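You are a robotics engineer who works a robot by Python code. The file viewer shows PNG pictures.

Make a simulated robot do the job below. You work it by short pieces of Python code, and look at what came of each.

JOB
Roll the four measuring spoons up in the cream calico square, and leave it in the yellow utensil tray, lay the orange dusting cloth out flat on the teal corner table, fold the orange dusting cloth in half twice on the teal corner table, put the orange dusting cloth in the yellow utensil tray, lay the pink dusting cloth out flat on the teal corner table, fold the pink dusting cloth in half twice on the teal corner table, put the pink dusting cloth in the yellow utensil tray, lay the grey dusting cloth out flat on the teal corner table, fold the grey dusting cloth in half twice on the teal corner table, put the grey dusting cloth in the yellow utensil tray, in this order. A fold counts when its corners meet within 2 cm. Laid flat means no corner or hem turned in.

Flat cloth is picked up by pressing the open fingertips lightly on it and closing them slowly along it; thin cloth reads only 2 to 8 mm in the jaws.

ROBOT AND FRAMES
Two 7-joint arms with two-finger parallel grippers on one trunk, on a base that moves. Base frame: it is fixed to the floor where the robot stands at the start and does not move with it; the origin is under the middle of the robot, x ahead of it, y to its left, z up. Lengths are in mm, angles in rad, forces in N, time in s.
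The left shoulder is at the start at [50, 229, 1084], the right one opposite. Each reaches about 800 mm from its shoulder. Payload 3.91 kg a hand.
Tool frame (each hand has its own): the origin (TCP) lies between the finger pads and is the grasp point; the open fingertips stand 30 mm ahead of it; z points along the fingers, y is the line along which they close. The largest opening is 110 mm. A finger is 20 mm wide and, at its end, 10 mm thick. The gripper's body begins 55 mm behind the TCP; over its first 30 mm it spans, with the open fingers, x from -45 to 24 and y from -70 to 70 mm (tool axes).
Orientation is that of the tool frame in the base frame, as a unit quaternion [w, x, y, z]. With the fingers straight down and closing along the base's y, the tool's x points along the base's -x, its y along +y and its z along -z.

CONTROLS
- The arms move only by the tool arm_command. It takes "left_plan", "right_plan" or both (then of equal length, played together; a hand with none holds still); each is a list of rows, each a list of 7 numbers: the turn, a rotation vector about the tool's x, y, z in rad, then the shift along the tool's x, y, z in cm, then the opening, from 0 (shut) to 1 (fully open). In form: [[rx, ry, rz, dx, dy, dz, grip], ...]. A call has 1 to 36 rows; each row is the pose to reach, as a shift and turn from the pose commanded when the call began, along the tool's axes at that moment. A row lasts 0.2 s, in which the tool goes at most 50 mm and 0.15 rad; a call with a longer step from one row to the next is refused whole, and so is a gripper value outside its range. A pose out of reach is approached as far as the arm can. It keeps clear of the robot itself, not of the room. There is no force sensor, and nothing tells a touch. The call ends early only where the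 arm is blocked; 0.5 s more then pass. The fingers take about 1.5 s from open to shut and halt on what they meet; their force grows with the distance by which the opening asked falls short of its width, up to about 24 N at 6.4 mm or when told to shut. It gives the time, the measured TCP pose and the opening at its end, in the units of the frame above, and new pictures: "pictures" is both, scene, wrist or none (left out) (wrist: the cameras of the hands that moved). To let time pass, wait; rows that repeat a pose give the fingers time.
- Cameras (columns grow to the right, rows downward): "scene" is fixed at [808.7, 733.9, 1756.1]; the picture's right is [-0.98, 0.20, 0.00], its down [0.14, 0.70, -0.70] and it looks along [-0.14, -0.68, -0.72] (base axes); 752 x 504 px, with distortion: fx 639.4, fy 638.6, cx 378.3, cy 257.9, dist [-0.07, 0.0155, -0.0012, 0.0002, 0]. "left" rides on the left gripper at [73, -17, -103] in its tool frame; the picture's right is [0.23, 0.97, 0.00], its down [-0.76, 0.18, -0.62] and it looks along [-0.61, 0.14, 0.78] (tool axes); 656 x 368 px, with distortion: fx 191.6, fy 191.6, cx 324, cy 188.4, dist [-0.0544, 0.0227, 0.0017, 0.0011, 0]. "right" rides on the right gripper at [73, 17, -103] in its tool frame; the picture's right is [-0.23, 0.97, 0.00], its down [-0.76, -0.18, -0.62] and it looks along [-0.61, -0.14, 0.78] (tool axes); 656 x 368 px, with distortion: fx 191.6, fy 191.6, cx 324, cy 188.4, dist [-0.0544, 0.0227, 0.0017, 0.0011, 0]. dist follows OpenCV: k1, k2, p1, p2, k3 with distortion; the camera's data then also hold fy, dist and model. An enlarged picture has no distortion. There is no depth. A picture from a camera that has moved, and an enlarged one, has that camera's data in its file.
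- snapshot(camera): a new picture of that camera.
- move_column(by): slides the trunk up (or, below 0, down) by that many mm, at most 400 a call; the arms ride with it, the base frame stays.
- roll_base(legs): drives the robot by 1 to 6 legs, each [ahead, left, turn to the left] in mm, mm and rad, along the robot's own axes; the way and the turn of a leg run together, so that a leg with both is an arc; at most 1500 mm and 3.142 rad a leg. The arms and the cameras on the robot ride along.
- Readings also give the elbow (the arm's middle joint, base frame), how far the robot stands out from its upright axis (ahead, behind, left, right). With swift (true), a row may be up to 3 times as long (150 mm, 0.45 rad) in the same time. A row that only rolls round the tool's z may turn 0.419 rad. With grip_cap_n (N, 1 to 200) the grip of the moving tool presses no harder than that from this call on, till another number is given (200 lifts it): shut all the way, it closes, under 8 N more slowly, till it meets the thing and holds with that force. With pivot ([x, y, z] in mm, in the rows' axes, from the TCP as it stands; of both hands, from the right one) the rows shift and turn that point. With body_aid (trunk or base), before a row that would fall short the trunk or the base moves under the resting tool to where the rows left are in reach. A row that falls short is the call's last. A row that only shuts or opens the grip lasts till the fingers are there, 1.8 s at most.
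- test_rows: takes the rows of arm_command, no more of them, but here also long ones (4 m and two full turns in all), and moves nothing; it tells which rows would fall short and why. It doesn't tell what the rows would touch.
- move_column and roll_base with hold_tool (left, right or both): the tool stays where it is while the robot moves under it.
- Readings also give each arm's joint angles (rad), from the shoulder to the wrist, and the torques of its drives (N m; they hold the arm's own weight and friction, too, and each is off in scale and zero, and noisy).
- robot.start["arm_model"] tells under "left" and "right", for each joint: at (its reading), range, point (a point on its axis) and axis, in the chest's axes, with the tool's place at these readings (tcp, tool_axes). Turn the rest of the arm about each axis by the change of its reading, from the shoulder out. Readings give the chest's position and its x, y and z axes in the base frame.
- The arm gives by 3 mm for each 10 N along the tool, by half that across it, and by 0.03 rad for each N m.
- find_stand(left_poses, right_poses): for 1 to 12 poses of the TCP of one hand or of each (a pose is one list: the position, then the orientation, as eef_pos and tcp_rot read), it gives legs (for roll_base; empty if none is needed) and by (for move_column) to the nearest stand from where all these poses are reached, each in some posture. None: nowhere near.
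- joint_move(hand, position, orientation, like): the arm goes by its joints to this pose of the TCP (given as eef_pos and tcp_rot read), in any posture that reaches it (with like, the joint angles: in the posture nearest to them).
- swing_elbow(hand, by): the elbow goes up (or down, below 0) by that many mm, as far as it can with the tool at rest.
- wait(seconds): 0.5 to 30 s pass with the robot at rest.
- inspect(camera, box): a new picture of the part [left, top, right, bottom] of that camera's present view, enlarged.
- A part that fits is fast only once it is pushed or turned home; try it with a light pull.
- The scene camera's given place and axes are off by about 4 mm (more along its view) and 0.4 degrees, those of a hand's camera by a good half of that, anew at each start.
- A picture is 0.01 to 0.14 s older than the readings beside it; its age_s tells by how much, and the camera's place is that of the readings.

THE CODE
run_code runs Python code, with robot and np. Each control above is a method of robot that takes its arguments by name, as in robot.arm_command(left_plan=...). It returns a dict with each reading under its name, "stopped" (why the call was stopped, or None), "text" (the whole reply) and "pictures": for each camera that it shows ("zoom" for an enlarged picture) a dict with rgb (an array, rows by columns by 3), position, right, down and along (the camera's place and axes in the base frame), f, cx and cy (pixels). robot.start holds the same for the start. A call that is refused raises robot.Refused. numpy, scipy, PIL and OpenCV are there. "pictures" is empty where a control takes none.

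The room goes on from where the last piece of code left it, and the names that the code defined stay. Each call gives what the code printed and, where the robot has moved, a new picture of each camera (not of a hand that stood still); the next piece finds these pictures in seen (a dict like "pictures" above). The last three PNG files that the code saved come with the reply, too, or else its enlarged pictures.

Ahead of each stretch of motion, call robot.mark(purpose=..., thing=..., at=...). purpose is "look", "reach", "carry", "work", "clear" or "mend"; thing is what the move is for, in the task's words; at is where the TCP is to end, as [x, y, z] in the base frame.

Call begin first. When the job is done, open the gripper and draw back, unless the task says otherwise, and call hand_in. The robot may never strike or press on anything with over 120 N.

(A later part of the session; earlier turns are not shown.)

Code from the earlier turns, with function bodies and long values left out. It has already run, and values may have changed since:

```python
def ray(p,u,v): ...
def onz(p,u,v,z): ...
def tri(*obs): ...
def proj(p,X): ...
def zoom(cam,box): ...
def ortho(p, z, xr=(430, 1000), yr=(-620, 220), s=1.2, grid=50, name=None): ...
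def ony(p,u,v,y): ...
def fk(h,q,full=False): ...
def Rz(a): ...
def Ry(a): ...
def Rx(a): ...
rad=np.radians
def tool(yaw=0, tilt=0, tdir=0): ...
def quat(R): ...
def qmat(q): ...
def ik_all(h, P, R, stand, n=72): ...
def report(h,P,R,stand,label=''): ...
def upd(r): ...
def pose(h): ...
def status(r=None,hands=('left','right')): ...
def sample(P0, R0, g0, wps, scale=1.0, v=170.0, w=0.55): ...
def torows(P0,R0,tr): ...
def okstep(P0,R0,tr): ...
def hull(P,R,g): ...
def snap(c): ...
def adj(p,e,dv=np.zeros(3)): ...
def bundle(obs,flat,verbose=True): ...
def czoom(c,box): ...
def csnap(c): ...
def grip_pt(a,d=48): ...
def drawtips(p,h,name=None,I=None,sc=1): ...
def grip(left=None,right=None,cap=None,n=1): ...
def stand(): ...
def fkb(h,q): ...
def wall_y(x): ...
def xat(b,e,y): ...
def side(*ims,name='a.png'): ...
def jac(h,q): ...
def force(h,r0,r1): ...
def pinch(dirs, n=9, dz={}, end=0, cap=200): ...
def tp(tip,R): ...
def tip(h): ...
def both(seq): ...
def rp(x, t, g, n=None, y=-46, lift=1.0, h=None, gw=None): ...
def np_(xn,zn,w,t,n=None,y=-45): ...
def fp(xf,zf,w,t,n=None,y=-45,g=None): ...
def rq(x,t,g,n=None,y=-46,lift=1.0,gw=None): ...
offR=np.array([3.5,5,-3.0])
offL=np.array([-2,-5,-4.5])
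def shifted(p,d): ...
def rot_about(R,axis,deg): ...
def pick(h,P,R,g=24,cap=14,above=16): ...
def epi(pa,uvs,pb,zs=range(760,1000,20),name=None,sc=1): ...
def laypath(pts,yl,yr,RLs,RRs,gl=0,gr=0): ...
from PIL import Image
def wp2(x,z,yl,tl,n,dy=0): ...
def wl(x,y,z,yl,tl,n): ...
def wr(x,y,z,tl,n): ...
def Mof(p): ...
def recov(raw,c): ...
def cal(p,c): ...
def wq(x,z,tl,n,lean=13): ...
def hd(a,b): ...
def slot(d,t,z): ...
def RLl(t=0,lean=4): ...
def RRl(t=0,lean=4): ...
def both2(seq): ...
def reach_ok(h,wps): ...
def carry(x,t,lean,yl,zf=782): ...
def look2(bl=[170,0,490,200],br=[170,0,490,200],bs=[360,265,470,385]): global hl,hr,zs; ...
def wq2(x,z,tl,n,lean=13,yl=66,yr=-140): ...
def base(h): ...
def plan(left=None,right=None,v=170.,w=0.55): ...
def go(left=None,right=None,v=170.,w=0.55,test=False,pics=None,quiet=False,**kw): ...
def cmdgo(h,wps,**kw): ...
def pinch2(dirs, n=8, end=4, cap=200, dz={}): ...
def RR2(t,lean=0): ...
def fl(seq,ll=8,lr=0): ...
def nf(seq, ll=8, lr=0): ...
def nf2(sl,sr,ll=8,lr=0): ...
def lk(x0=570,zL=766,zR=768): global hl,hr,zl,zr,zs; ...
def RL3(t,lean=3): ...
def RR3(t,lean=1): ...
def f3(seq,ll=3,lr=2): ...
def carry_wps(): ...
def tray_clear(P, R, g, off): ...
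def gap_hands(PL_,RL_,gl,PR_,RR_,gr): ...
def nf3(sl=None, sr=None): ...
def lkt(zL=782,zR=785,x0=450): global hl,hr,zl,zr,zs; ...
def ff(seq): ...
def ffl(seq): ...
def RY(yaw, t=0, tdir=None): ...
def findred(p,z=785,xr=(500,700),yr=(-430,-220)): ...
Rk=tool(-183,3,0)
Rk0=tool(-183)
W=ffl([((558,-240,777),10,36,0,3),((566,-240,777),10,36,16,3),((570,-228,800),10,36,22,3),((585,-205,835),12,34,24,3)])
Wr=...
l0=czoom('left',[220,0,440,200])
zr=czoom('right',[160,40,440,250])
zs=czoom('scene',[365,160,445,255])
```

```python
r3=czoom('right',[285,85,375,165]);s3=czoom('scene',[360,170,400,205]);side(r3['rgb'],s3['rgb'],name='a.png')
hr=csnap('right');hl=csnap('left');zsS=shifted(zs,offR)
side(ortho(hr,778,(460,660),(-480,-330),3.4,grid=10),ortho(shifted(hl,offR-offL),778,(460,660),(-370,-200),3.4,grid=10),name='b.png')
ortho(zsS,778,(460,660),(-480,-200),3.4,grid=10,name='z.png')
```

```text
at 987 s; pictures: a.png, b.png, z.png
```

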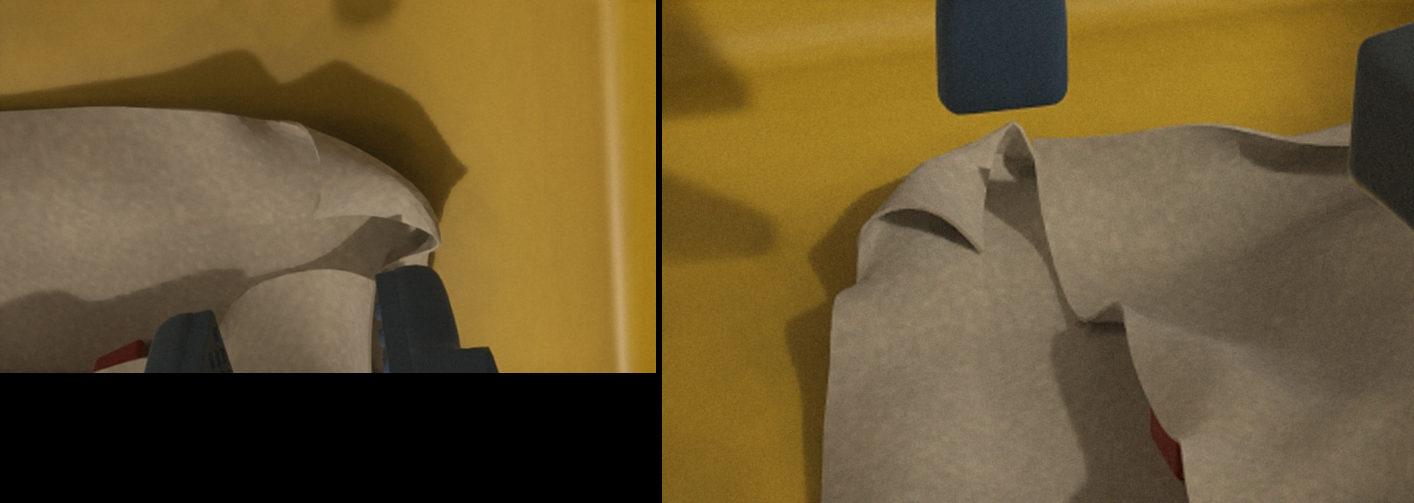

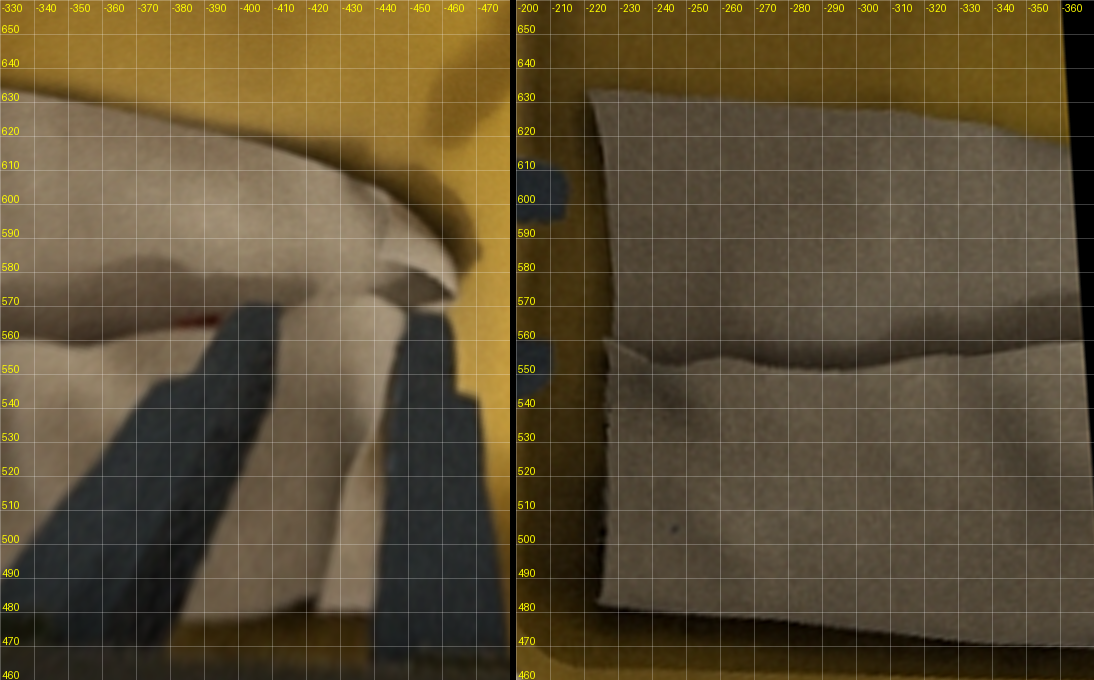

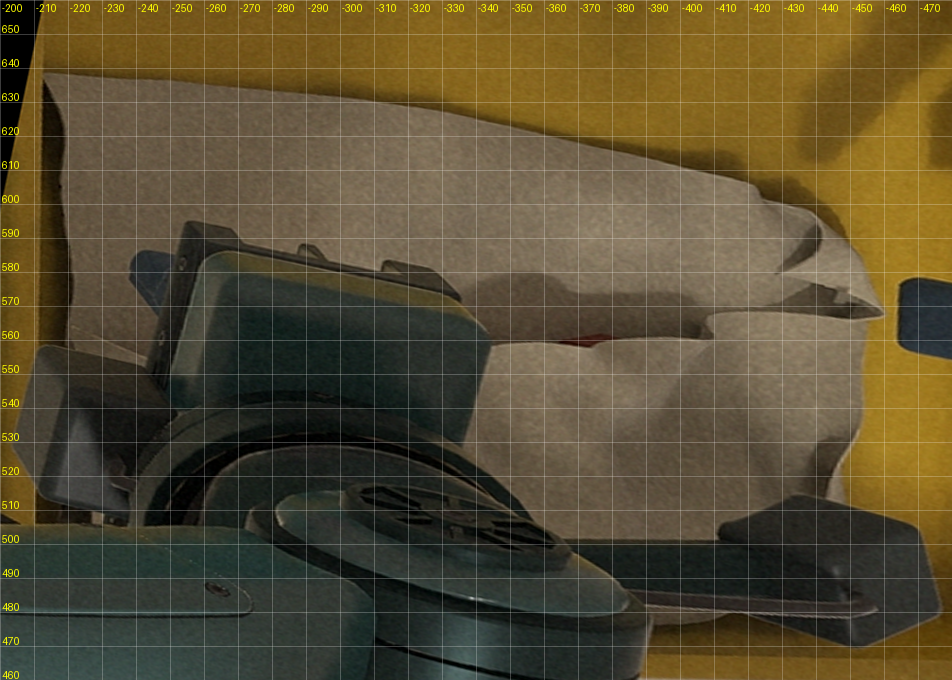

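```python
s3S=shifted(s3,offR)
for n,a,b in[('k1',(240,117),(174,295)),('k1b',(280,121),(174,295)),('k2',(302,124),(200,228)),('ear tip',(312,218),(318,251)),('ear apex',(439,243),(353,124)),('flap corner',(375,278),(368,150))]:
    X,e=tri((r3,*a),(s3S,*b));print(n,np.round(X,1),e)
for u,v in[(100,107),(170,110),(240,117)]:
    print([onz(r3,u,v,z).round(1) for z in(770,778)])
for u,v in[(162,480),(165,400),(170,320)]:
    print('s',[onz(s3S,u,v,z).round(1) for z in(770,778)])
```

```text
k1 [ 604.6 -431.1  769.7] [0.9, 0.9]
k1b [ 601.7 -438.1  764.2] [0.8, 0.8]
k2 [ 599.1 -443.2  772.7] [2.3, 2.3]
ear tip [ 578.7 -439.3  767.8] [1.3, 1.3]
ear apex [ 567.2 -465.2  772.6] [1.3, 1.3]
flap corner [ 567.2 -450.   779.5] [0.6, 0.6]
[array([ 615.3, -404.5,  770. ]), array([ 617. , -406.8,  778. ])]
[array([ 610.8, -417.9,  770. ]), array([ 612.6, -419.7,  778. ])]
[array([ 605.5, -431.1,  770. ]), array([ 607.6, -432.3,  778. ])]
s [array([ 614.6, -385. ,  770. ]), array([ 616.2, -375.9,  778. ])]
s [array([ 610.3, -404.7,  770. ]), array([ 611.9, -395.4,  778. ])]
s [array([ 605.6, -424.7,  770. ]), array([ 607.3, -415.2,  778. ])]
at 987 s; pictures: none, as the robot has not moved
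```

```python
Rt=tool(-191);pc=np.array([609.,-372,0])
robot.mark(purpose='reach',thing='cream calico square',at=[609,-372,795])
r=go(right=[(pc+[-6,-20,842],Rt,30,3),(pc+[0,0,812],Rt,30,3)],quiet=True)
hr=csnap('right');ortho(hr,770,(540,660),(-440,-300),4,grid=10,name='b.png')
r=go(right=[(pc+[0,0,801],Rt,30,2),(pc+[0,0,794.8],Rt,30,2)])
zr=czoom('right',[240,80,420,220]);zs=czoom('scene',[350,175,410,235]);side(zr['rgb'],zs['rgb'],name='a.png')
```

```text
t 989.9 stopped: None
  right [608.5, -371.3, 798.8] z [ 0. -0. -1.] x [ 0.98 -0.19  0.  ] w 30.1 elb [ 327. -439. 1069.] q [ 1.45  1.25 -1.73  1.59 -1.61  1.3   0.49]
at 990 s; pictures: scene, right, b.png, a.png
```

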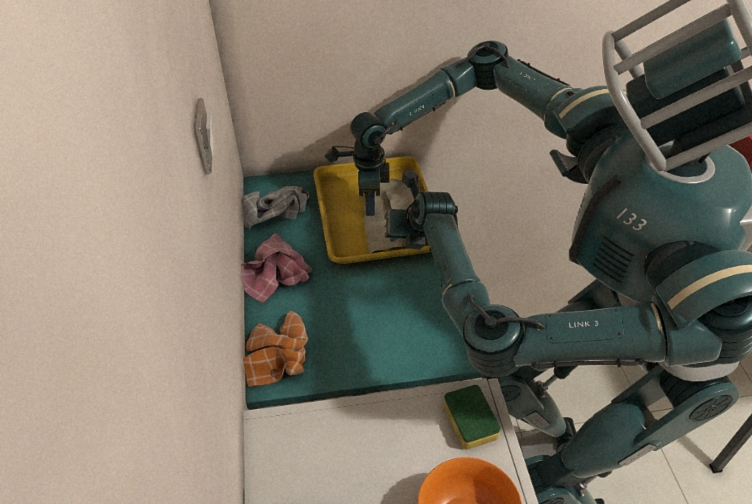

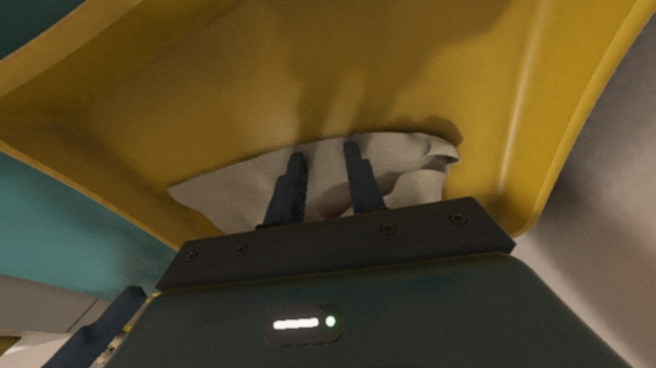

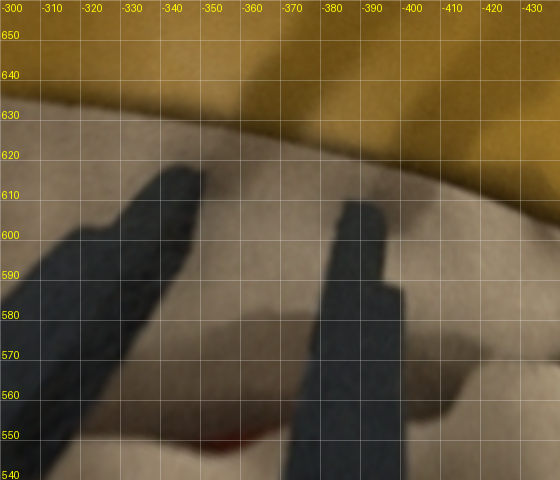

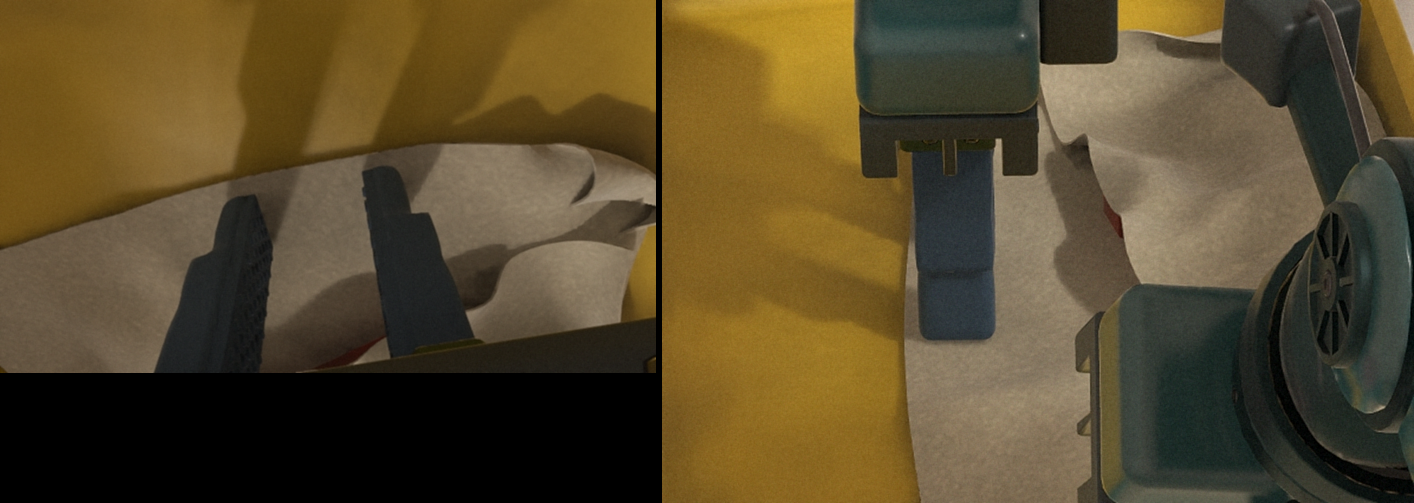

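```python
r=pinch2({'right':np.array([0,0,0])},n=8,end=4.5,cap=200)
r=pinch2({'right':np.array([0,0,0])},n=1,end=0,cap=5,dz={'right':4.5})
if r['right_width']>1:
    robot.mark(purpose='work',thing='cream calico square',at=[598,-372,832])
    r=go(right=[(pc+[-2,0,810],Rt,0,2),(pc+[-12,0,832],Rt,0,3)])
l0=czoom('left',[220,0,440,200]);zr=czoom('right',[140,60,440,250]);side(l0['rgb'],zr['rgb'],name='a.png')
zs=czoom('scene',[355,160,445,255]);Image.fromarray(zs['rgb']).save('z.png')
```

```text
t 993.5 stopped: None
  right [609.3, -370.8, 798.7] z [ 0.  0. -1.] x [ 0.98 -0.2   0.  ] w 3.9 elb [ 327. -439. 1069.] q [ 1.45  1.25 -1.73  1.59 -1.61  1.3   0.5 ]
t 994.5 stopped: None
  right [608.0, -371.4, 799.5] z [ 0.  0. -1.] x [ 0.98 -0.2   0.  ] w 2.1 elb [ 325. -439. 1069.] q [ 1.45  1.26 -1.72  1.6  -1.61  1.3   0.5 ]
t 995.9 stopped: None
  right [596.1, -371.0, 831.5] z [-0.  0. -1.] x [ 0.98 -0.2  -0.  ] w 1.8 elb [ 310. -444. 1076.] q [ 1.5   1.32 -1.69  1.67 -1.6   1.39  0.51]
at 996 s; pictures: scene, right, a.png, z.png
```

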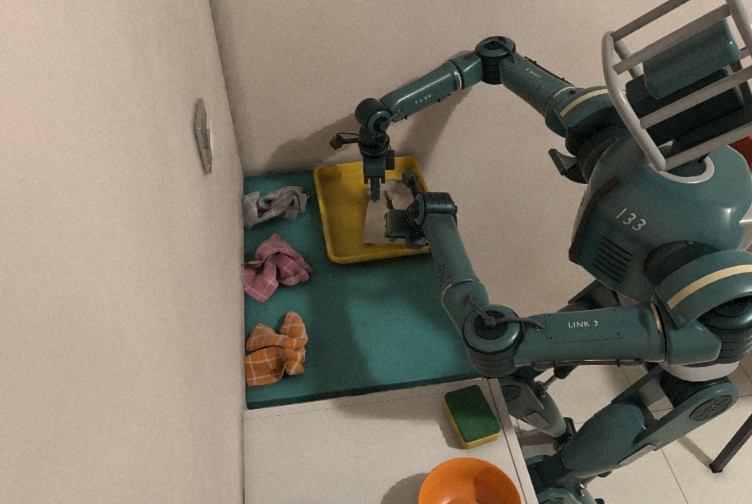

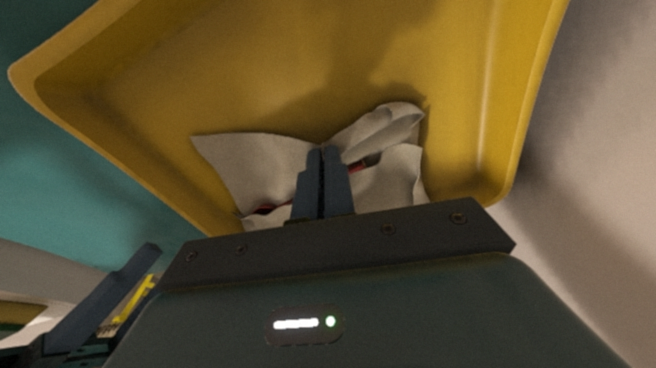

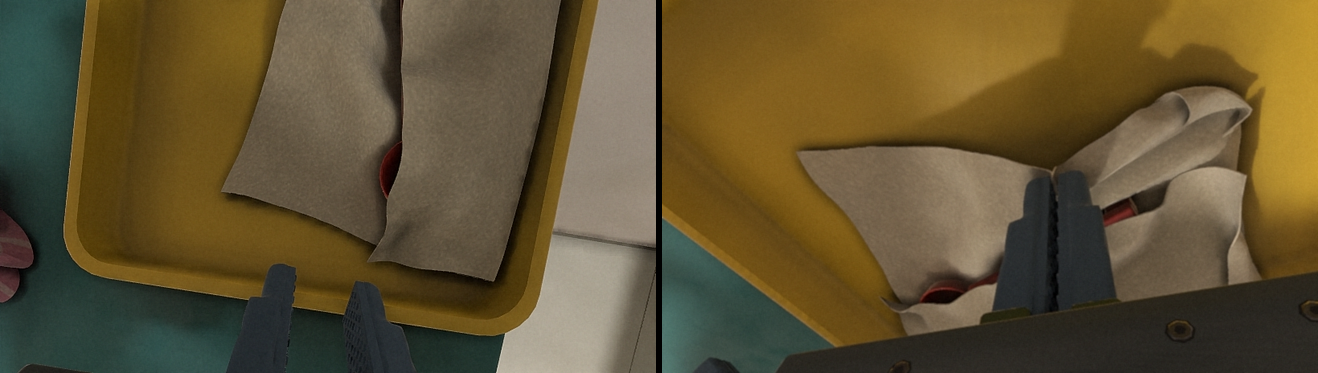

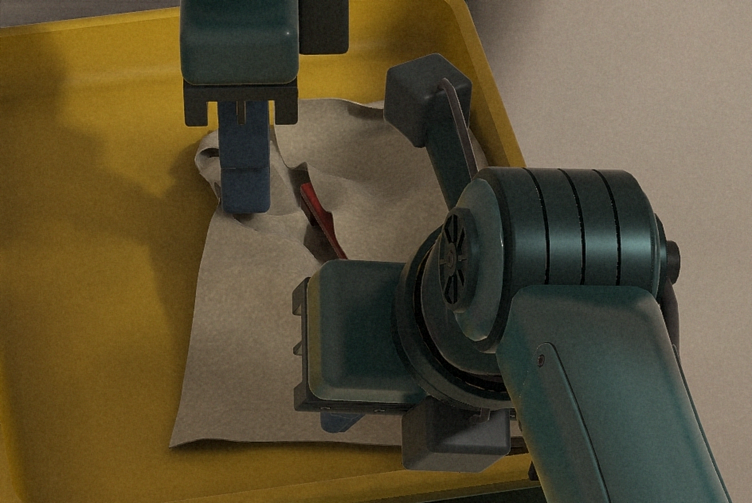

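```python
robot.mark(purpose='work',thing='cream calico square',at=[545,-368,845])
Ra=tool(-188,18,-8);Rb=tool(-185,38,-5)
Wr=[(tp([582,-370,813],Ra),Ra,0,3),(tp([560,-367,821],Rb),Rb,0,4)]
print(gap_hands(*pose('left'),24,Wr[-1][0],Rb,0))
if go(right=Wr,test=True): r=go(right=Wr)
l0=czoom('left',[220,0,440,200]);zr=czoom('right',[140,60,440,250]);side(l0['rgb'],zr['rgb'],name='a.png')
zs=czoom('scene',[355,160,445,255]);Image.fromarray(zs['rgb']).save('z.png')
```

```text
(98.8, array([ 535., -213.,  981.]), array([ 514., -293.,  926.]))
right rows 7 min tip z 804 body z 860 max x 682 y -444..-286
every row is in reach
t 998.0 stopped: None
  right [541.5, -364.6, 844.9] z [ 0.61 -0.05 -0.79] x [ 0.79 -0.07  0.62] w 1.8 elb [ 154. -448. 1085.] q [ 1.46  1.82 -1.82  2.24 -2.22  0.72  0.74]
at 998 s; pictures: scene, right, a.png, z.png
```

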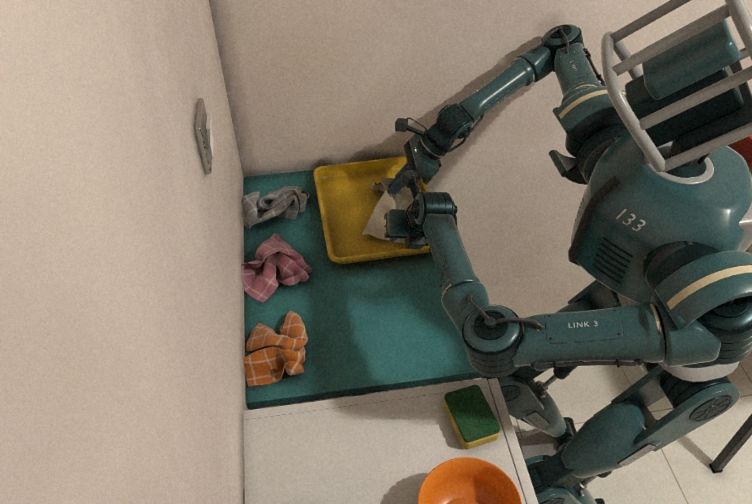

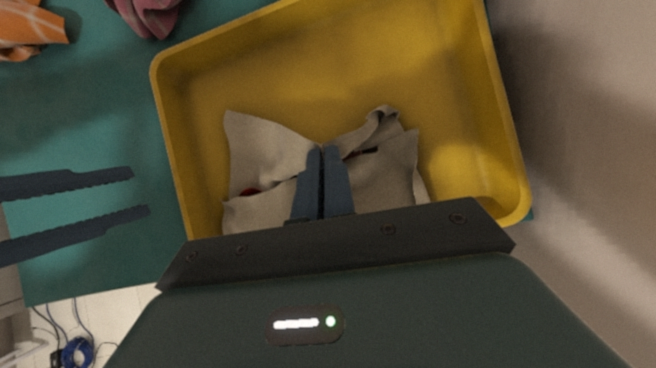

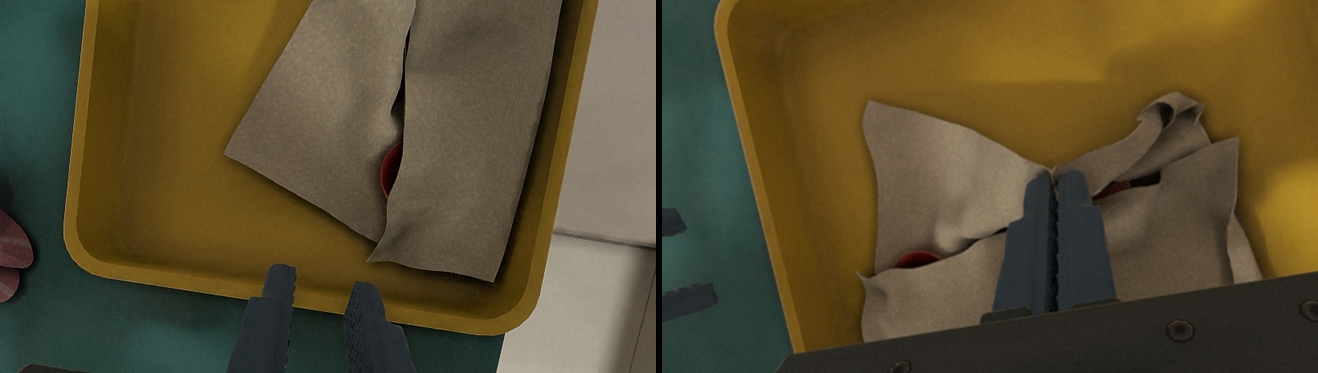

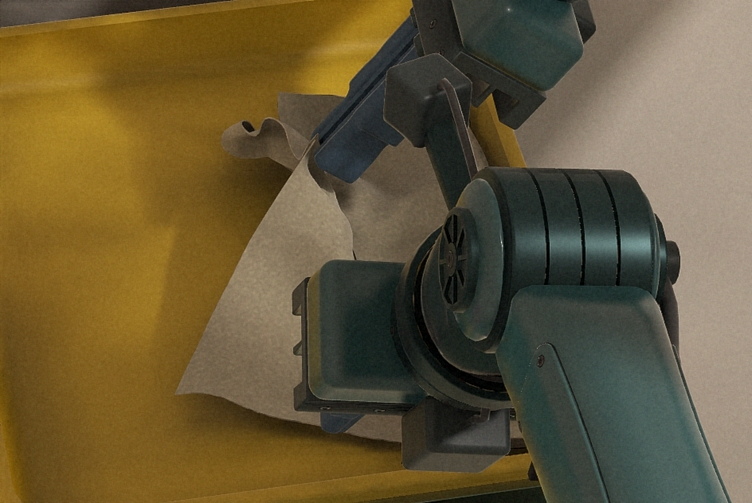

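```python
robot.mark(purpose='work',thing='cream calico square',at=[505,-364,830])
Wr=[(tp([542,-367,815],Rb),Rb,0,2),(tp([524,-366,806],Rb),Rb,0,4)]
print(gap_hands(*pose('left'),24,Wr[-1][0],Rb,0))
if go(right=Wr,test=True): r=go(right=Wr)
l0=czoom('left',[220,0,440,200]);zr=czoom('right',[190,60,440,250]);side(l0['rgb'],zr['rgb'],name='a.png')
zs=czoom('scene',[355,160,445,255]);Image.fromarray(zs['rgb']).save('z.png')
```

```text
(111.8, array([ 549., -211.,  833.]), array([ 497., -293.,  888.]))
right rows 6 min tip z 800 body z 845 max x 560 y -434..-285
every row is in reach
t 999.7 stopped: None
  right [505.4, -362.8, 829.6] z [ 0.61 -0.05 -0.79] x [ 0.79 -0.07  0.62] w 1.8 elb [ 123. -439. 1091.] q [ 1.42  1.92 -1.88  2.31 -2.32  0.65  0.77]
at 1000 s; pictures: scene, right, a.png, z.png
```

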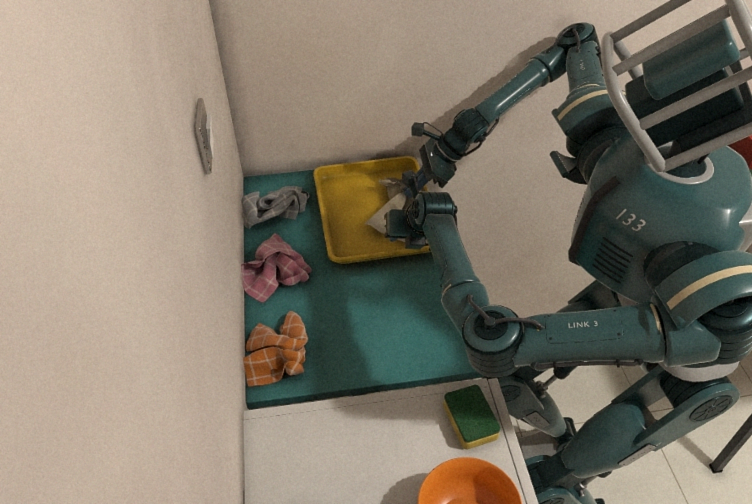

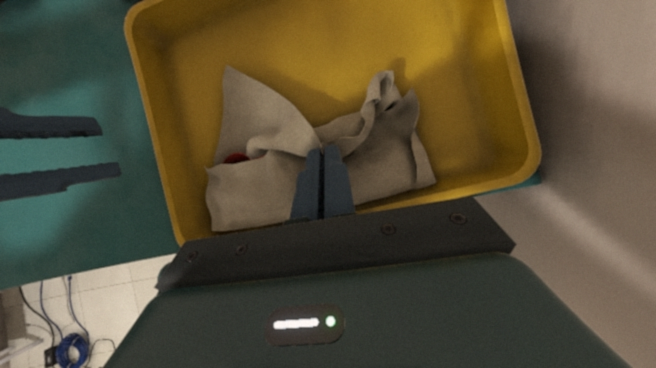

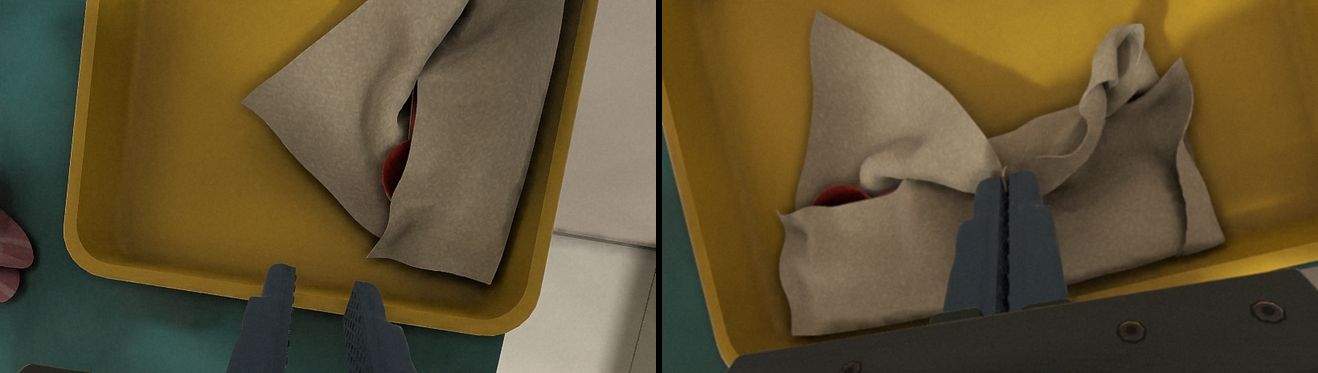

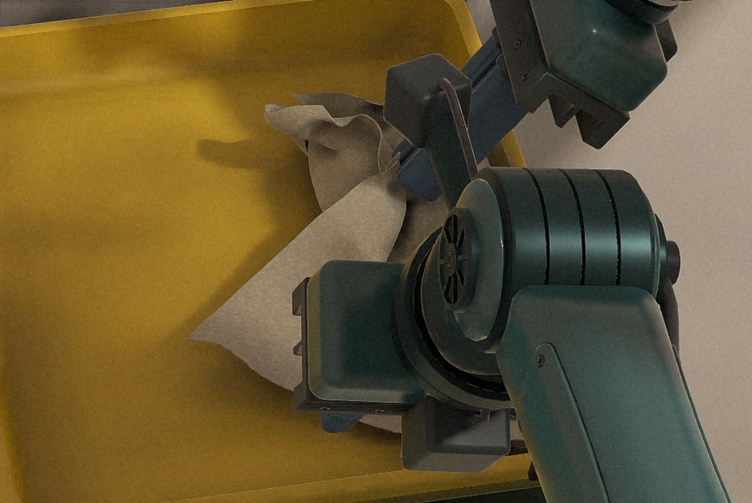

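```python
hr=csnap('right');ortho(hr,780,(450,650),(-480,-200),3.4,grid=10,name='a.png')
hl=csnap('left');ortho(shifted(hl,offR-offL),780,(450,650),(-400,-200),3.4,grid=10,name='b.png')
zs=czoom('scene',[380,165,430,215]);Image.fromarray(zs['rgb']).save('z.png')
```

```text
at 1000 s; pictures: a.png, b.png, z.png
```

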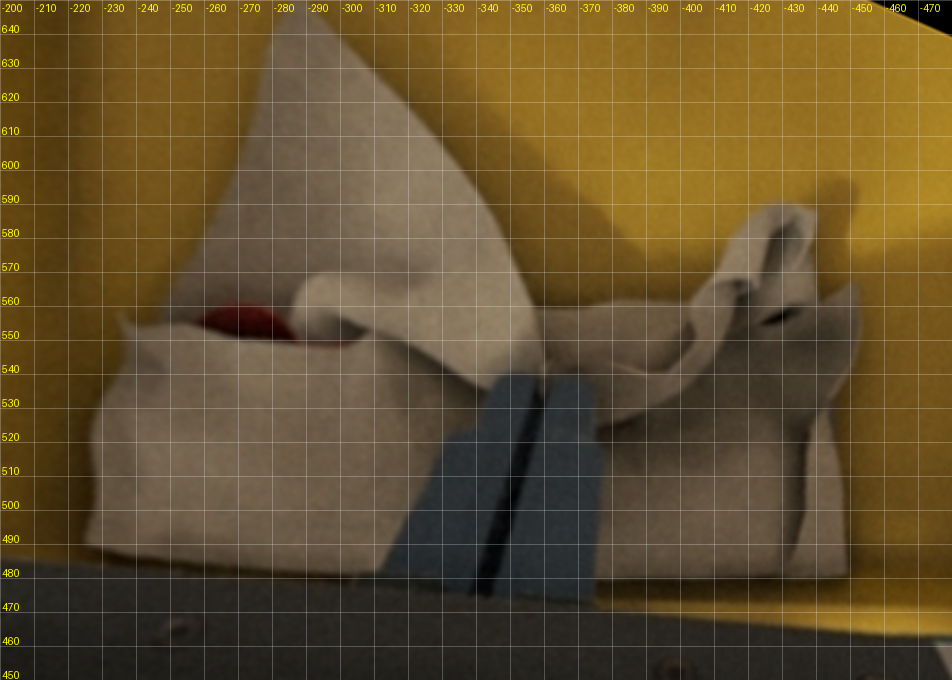

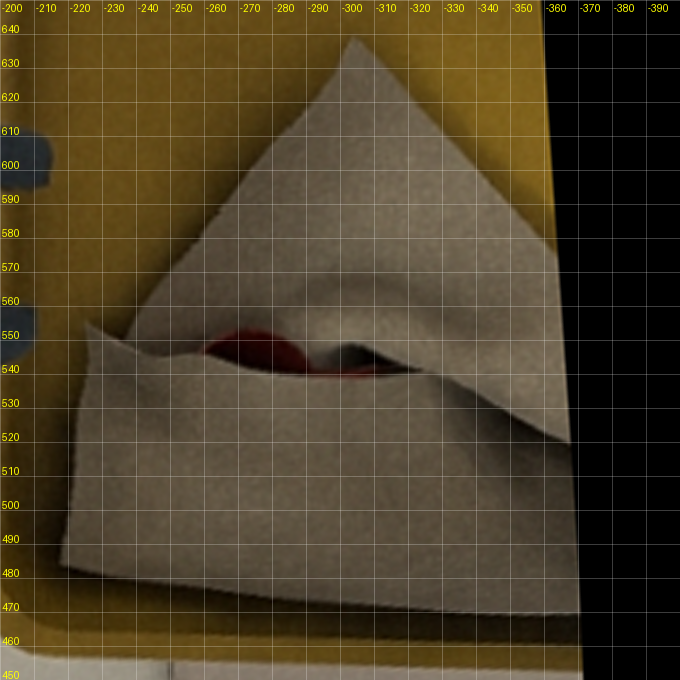

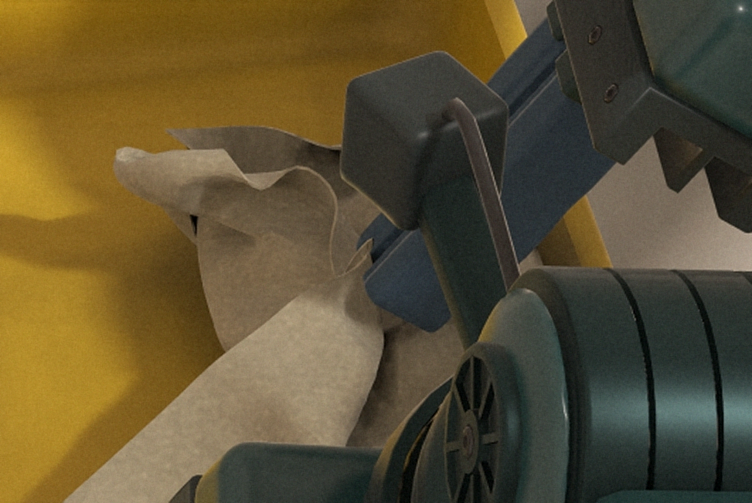

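```python
robot.mark(purpose='work',thing='cream calico square',at=[481,-364,828])
Wr=[(tp([499,-365,804],Rb),Rb,0,5)]
if go(right=Wr,test=True): r=go(right=Wr)
hr=csnap('right');hl=csnap('left');side(ortho(hr,780,(450,650),(-480,-200),3,grid=10),ortho(shifted(hl,offR-offL),780,(450,650),(-370,-200),3,grid=10),name='a.png')
zs=czoom('scene',[365,160,445,255]);Image.fromarray(zs['rgb']).save('z.png')
```

```text
right rows 5 min tip z 798 body z 843 max x 529 y -433..-284
every row is in reach
t 1001.4 stopped: None
  right [479.7, -362.4, 828.2] z [ 0.61 -0.05 -0.79] x [ 0.79 -0.07  0.61] w 1.8 elb [  99. -429. 1098.] q [ 1.4   2.01 -1.9   2.36 -2.34  0.62  0.74]
at 1002 s; pictures: scene, right, a.png, z.png
```

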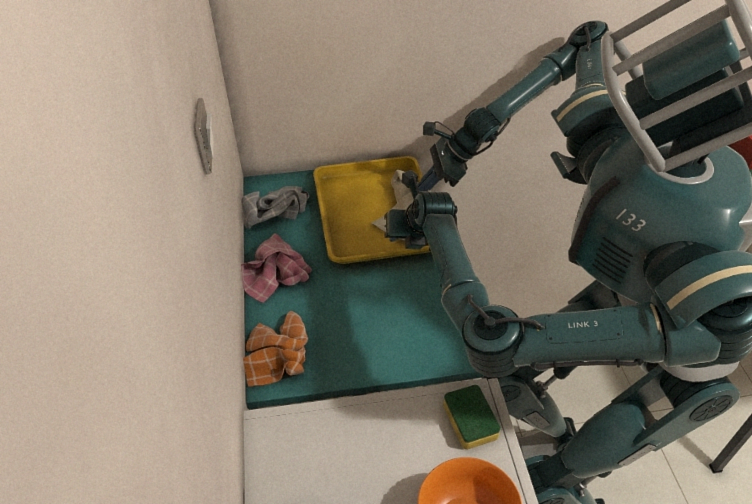

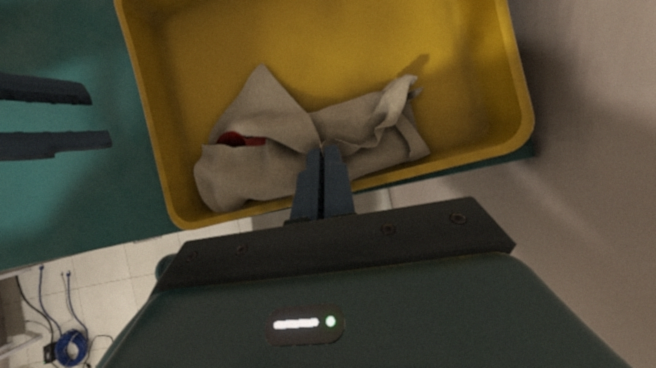

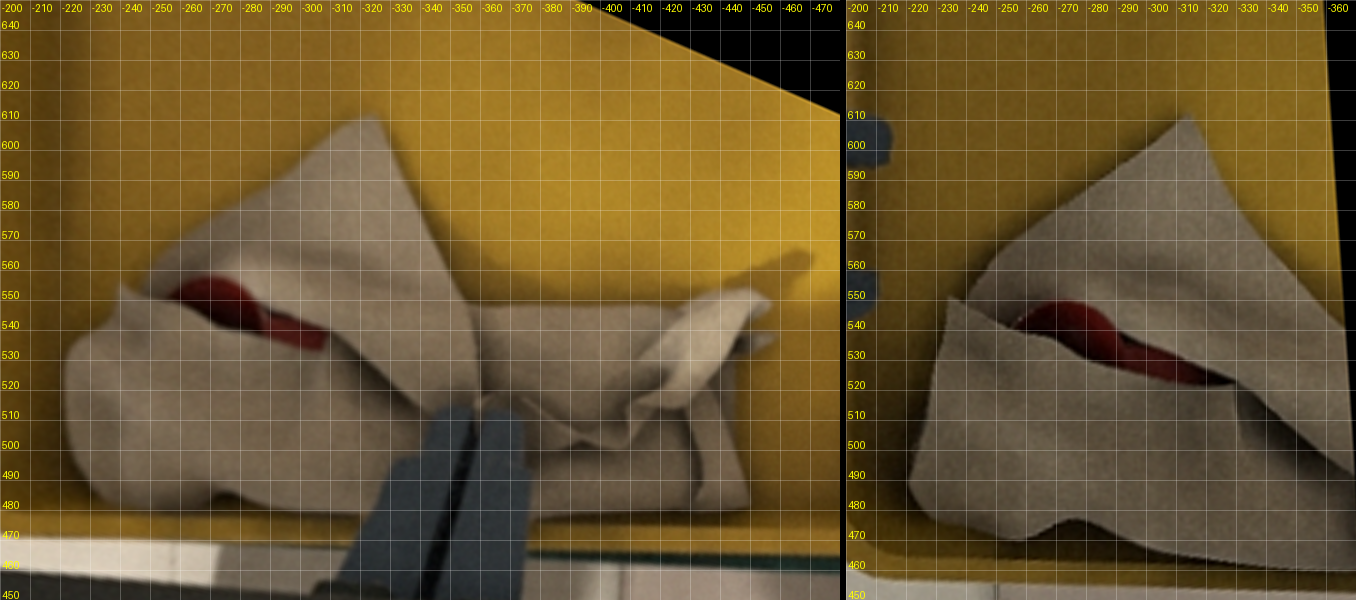

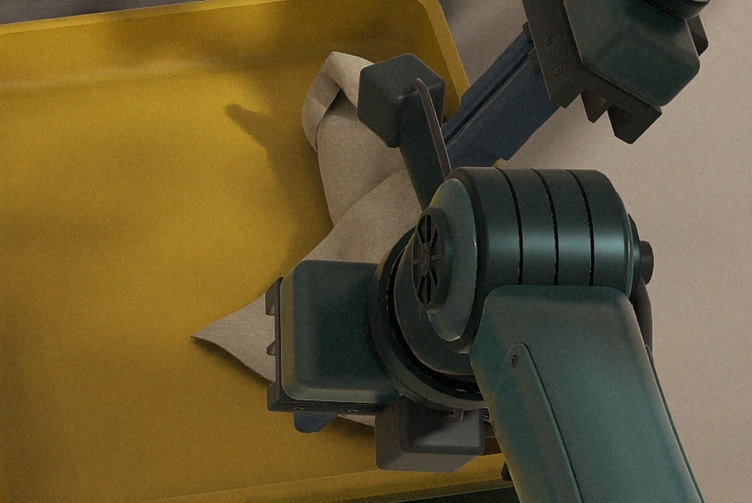

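```python
l3=czoom('left',[320,60,430,160]);r3=czoom('right',[180,110,290,220]);side(l3['rgb'],r3['rgb'],name='a.png')
l4=czoom('left',[280,0,400,110]);r4=czoom('right',[215,50,335,170]);side(l4['rgb'],r4['rgb'],name='b.png')
```

```text
at 1002 s; pictures: a.png, b.png
```

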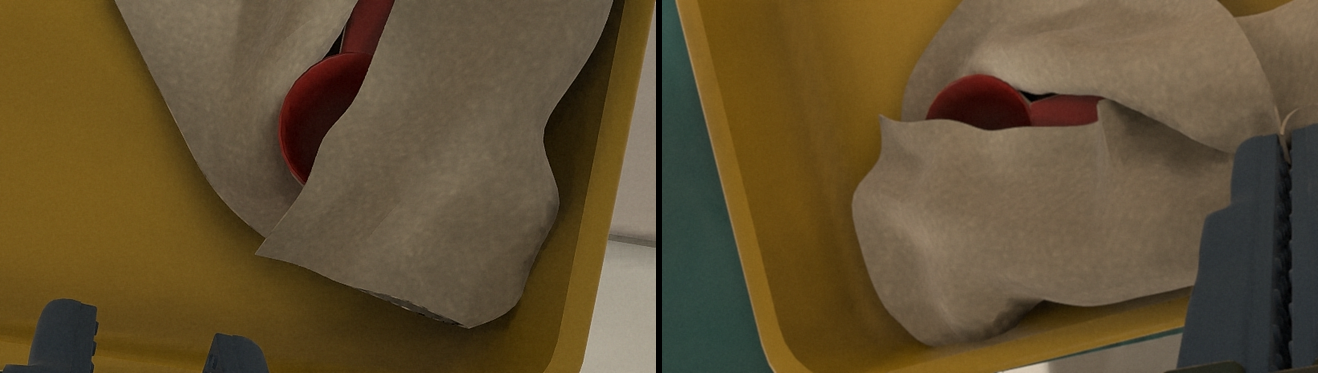

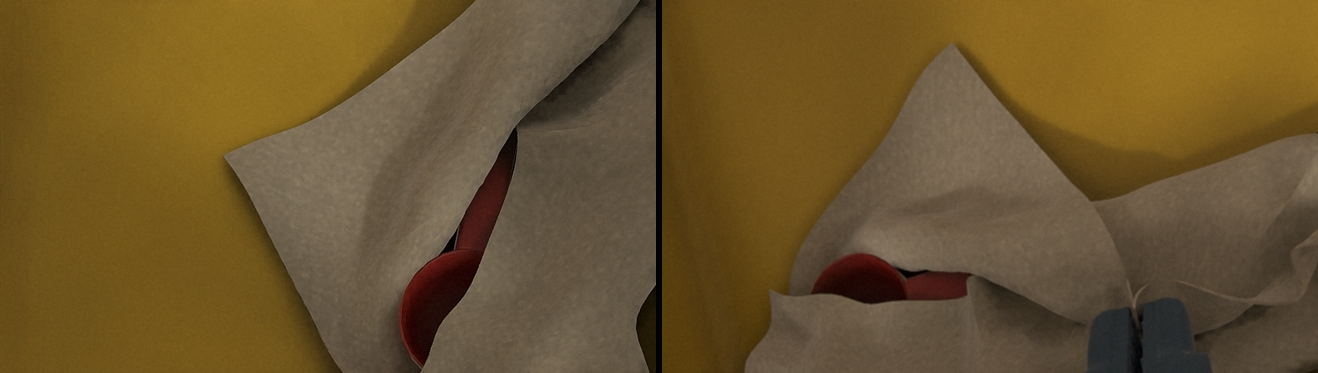

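```python
r3L=shifted(r3,offL-offR);r4L=shifted(r4,offL-offR)
print('flap corner',tri((l3,257,254),(r3L,218,116)))
print('flap side',tri((l3,370,290),(r3L,191,205)))
print('near fold',tri((l3,470,327),(r3L,262,342)))
print('bowl junction',tri((l3,342,54),(r3L,365,101)))
print('wing tip',tri((l4,224,157),(r4L,291,43)))
zs=czoom('scene',[365,205,395,240]);Image.fromarray(zs['rgb']).save('z.png')
```

```text
flap corner (array([ 547.74223747, -246.40277484,  775.34644688]), [3.3, 3.3])
flap side (array([ 518.41362438, -237.81292963,  786.65222865]), [5.2, 5.2])
near fold (array([ 478.38425263, -233.67920109,  764.87945101]), [0.7, 0.7])
bowl junction (array([ 533.25717072, -300.0186951 ,  784.54392603]), [3.7, 3.7])
wing tip (array([ 610.89898617, -331.81182633,  768.64859484]), [2.5, 2.5])
at 1002 s; pictures: z.png
```

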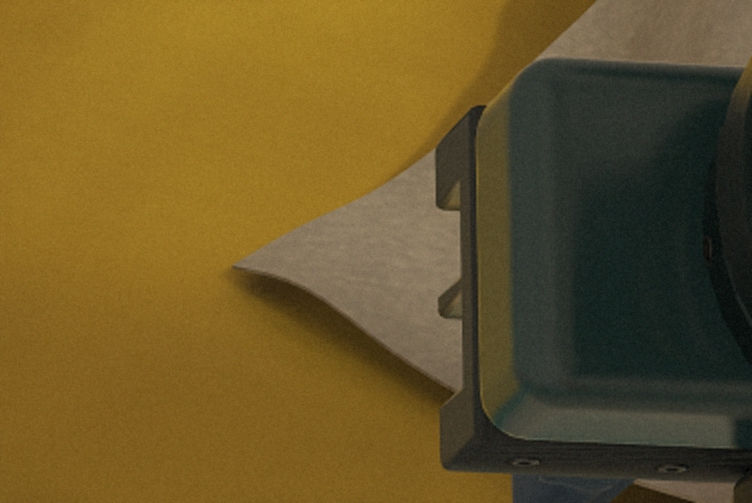

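```python
def lowz(P,R,g):
    pts=np.array([[x,sy*(g/2+t),30] for x in(-10,10) for sy in(-1,1) for t in(0,10)],float);return (P+pts@R.T)[:,2].min()
for t,l in[(-15,40),(-15,45),(-10,38),(-10,42),(-5,38),(-20,46)]:
    z=769.5+10*np.sin(rad(l))+10*np.sin(rad(-t))*np.cos(rad(l))
    W=ffl([((557,-235,800),t,l,22,4),((555,-251,z),t,l,22,4),((570,-250,z+3),t,l,4,4)])
    tr,n=plan(W['left'],None,170,0.55)
    s=robot.test_rows(left_plan=torows(*base('left'),tr['left']))['text'];w=W['left'][1]
    print(t,l,round(z,1),round(lowz(w[0],w[1],22),1),s[:90],tray_clear(w[0],w[1],22,offL+np.array([-12,0,0])),gap_hands(w[0],w[1],22,*pose('right'),0)[0])
```

```text
-15 40 777.9 769.1 every row is in reach (3.6, array([ 577., -239.,  774.])) 85.6
-15 45 778.4 769.0 every row is in reach (3.5, array([ 577., -239.,  773.])) 92.3
-10 38 777.0 769.2 every row is in reach (3.7, array([ 578., -239.,  774.])) 81.7
-10 42 777.5 769.2 every row is in reach (3.7, array([ 578., -239.,  774.])) 87.4
-5 38 776.3 769.3 every row is in reach (3.8, array([ 579., -239.,  774.])) 82.0
-20 46 779.1 768.9 every row is in reach (3.4, array([ 576., -239.,  773.])) 95.5
at 1002 s; pictures: scene
```

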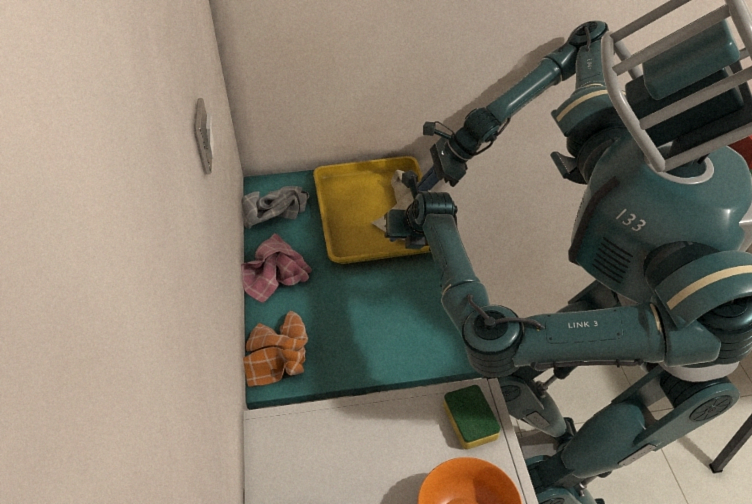

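```python
robot.mark(purpose='reach',thing='cream calico square',at=[548,-234,803])
r=go(**ffl([((560,-235,802),-12,39,22,5),((555,-254.5,778.3),-15,40,22,4)]),quiet=True)
l0=czoom('left',[270,100,390,210])
r=go(**ffl([((544,-254.5,778.8),-15,40,11,3),((540,-254.5,780.5),-15,40,4.5,2)]),quiet=True,grip_cap_n=200)
r=grip(left=0,cap=5)
l2=czoom('left',[270,100,390,210]);side(l0['rgb'],l2['rgb'],name='a.png');r3=czoom('right',[150,100,290,220]);Image.fromarray(r3['rgb']).save('b.png')
```

```text
widths 1.6 1.8 None
at 1008 s; pictures: scene, left, a.png, b.png
```

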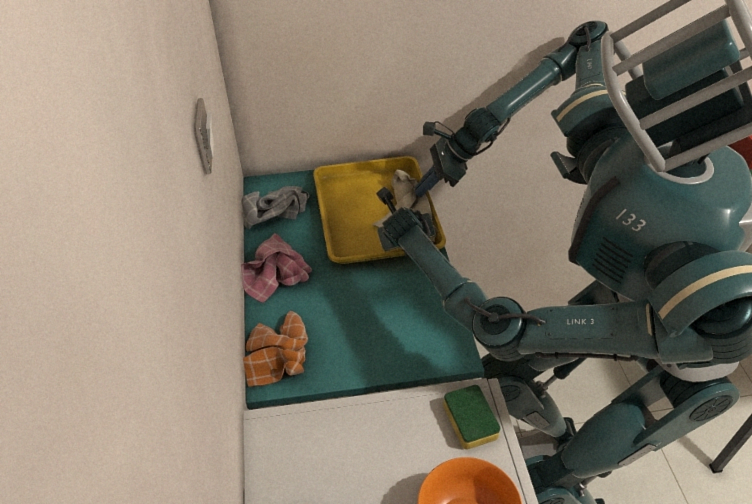

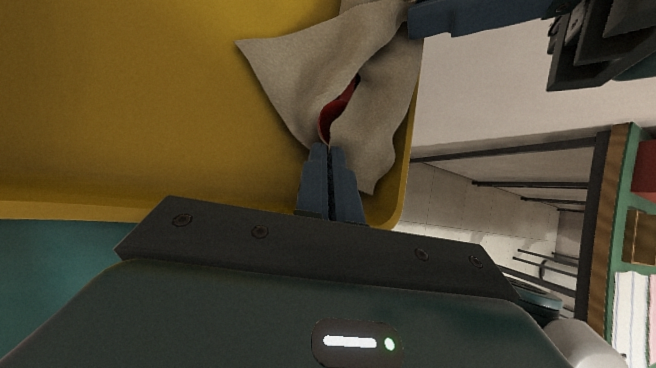

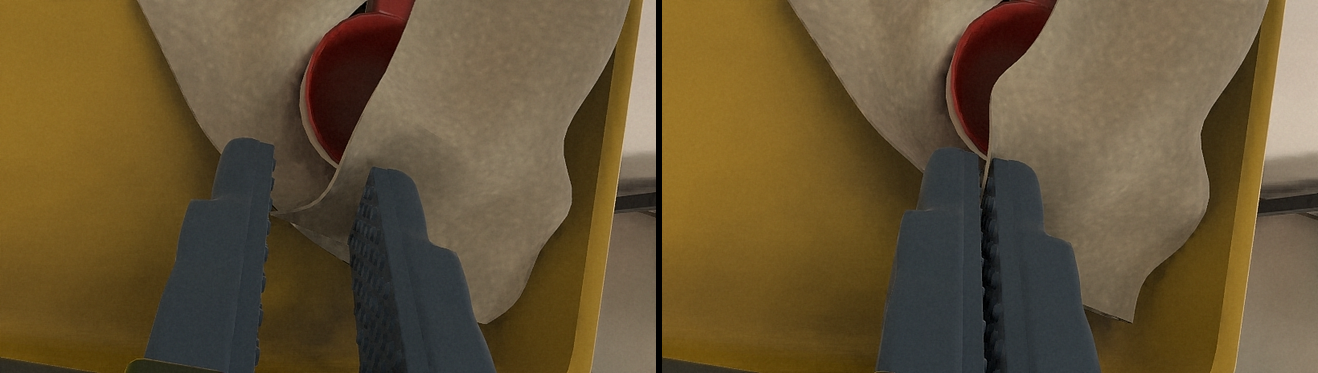

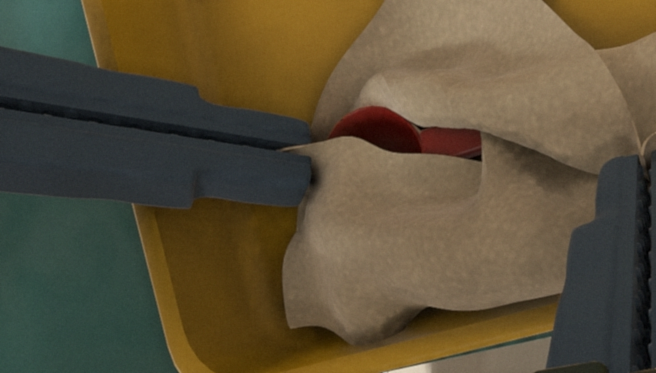

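```python
robot.mark(purpose='work',thing='cream calico square',at=[566,-236,802])
r=go(**ffl([((544,-252,790),-10,39,0,2),((560,-252,788),-6,38,0,3),((564,-255,779),-6,38,0,2)]))
l2=czoom('left',[240,40,420,210]);r3=czoom('right',[150,70,330,220]);side(l2['rgb'],r3['rgb'],name='a.png')
```

```text
t 1009.7 stopped: None
  left [565.6, -236.6, 802.5] z [-0.12 -0.61 -0.78] x [ 0.02 -0.79  0.61] w 1.8 elb [494. 164. 973.] q [ 1.15 -0.39 -1.47  0.88 -1.69  0.94 -0.41]
at 1010 s; pictures: scene, left, a.png
```

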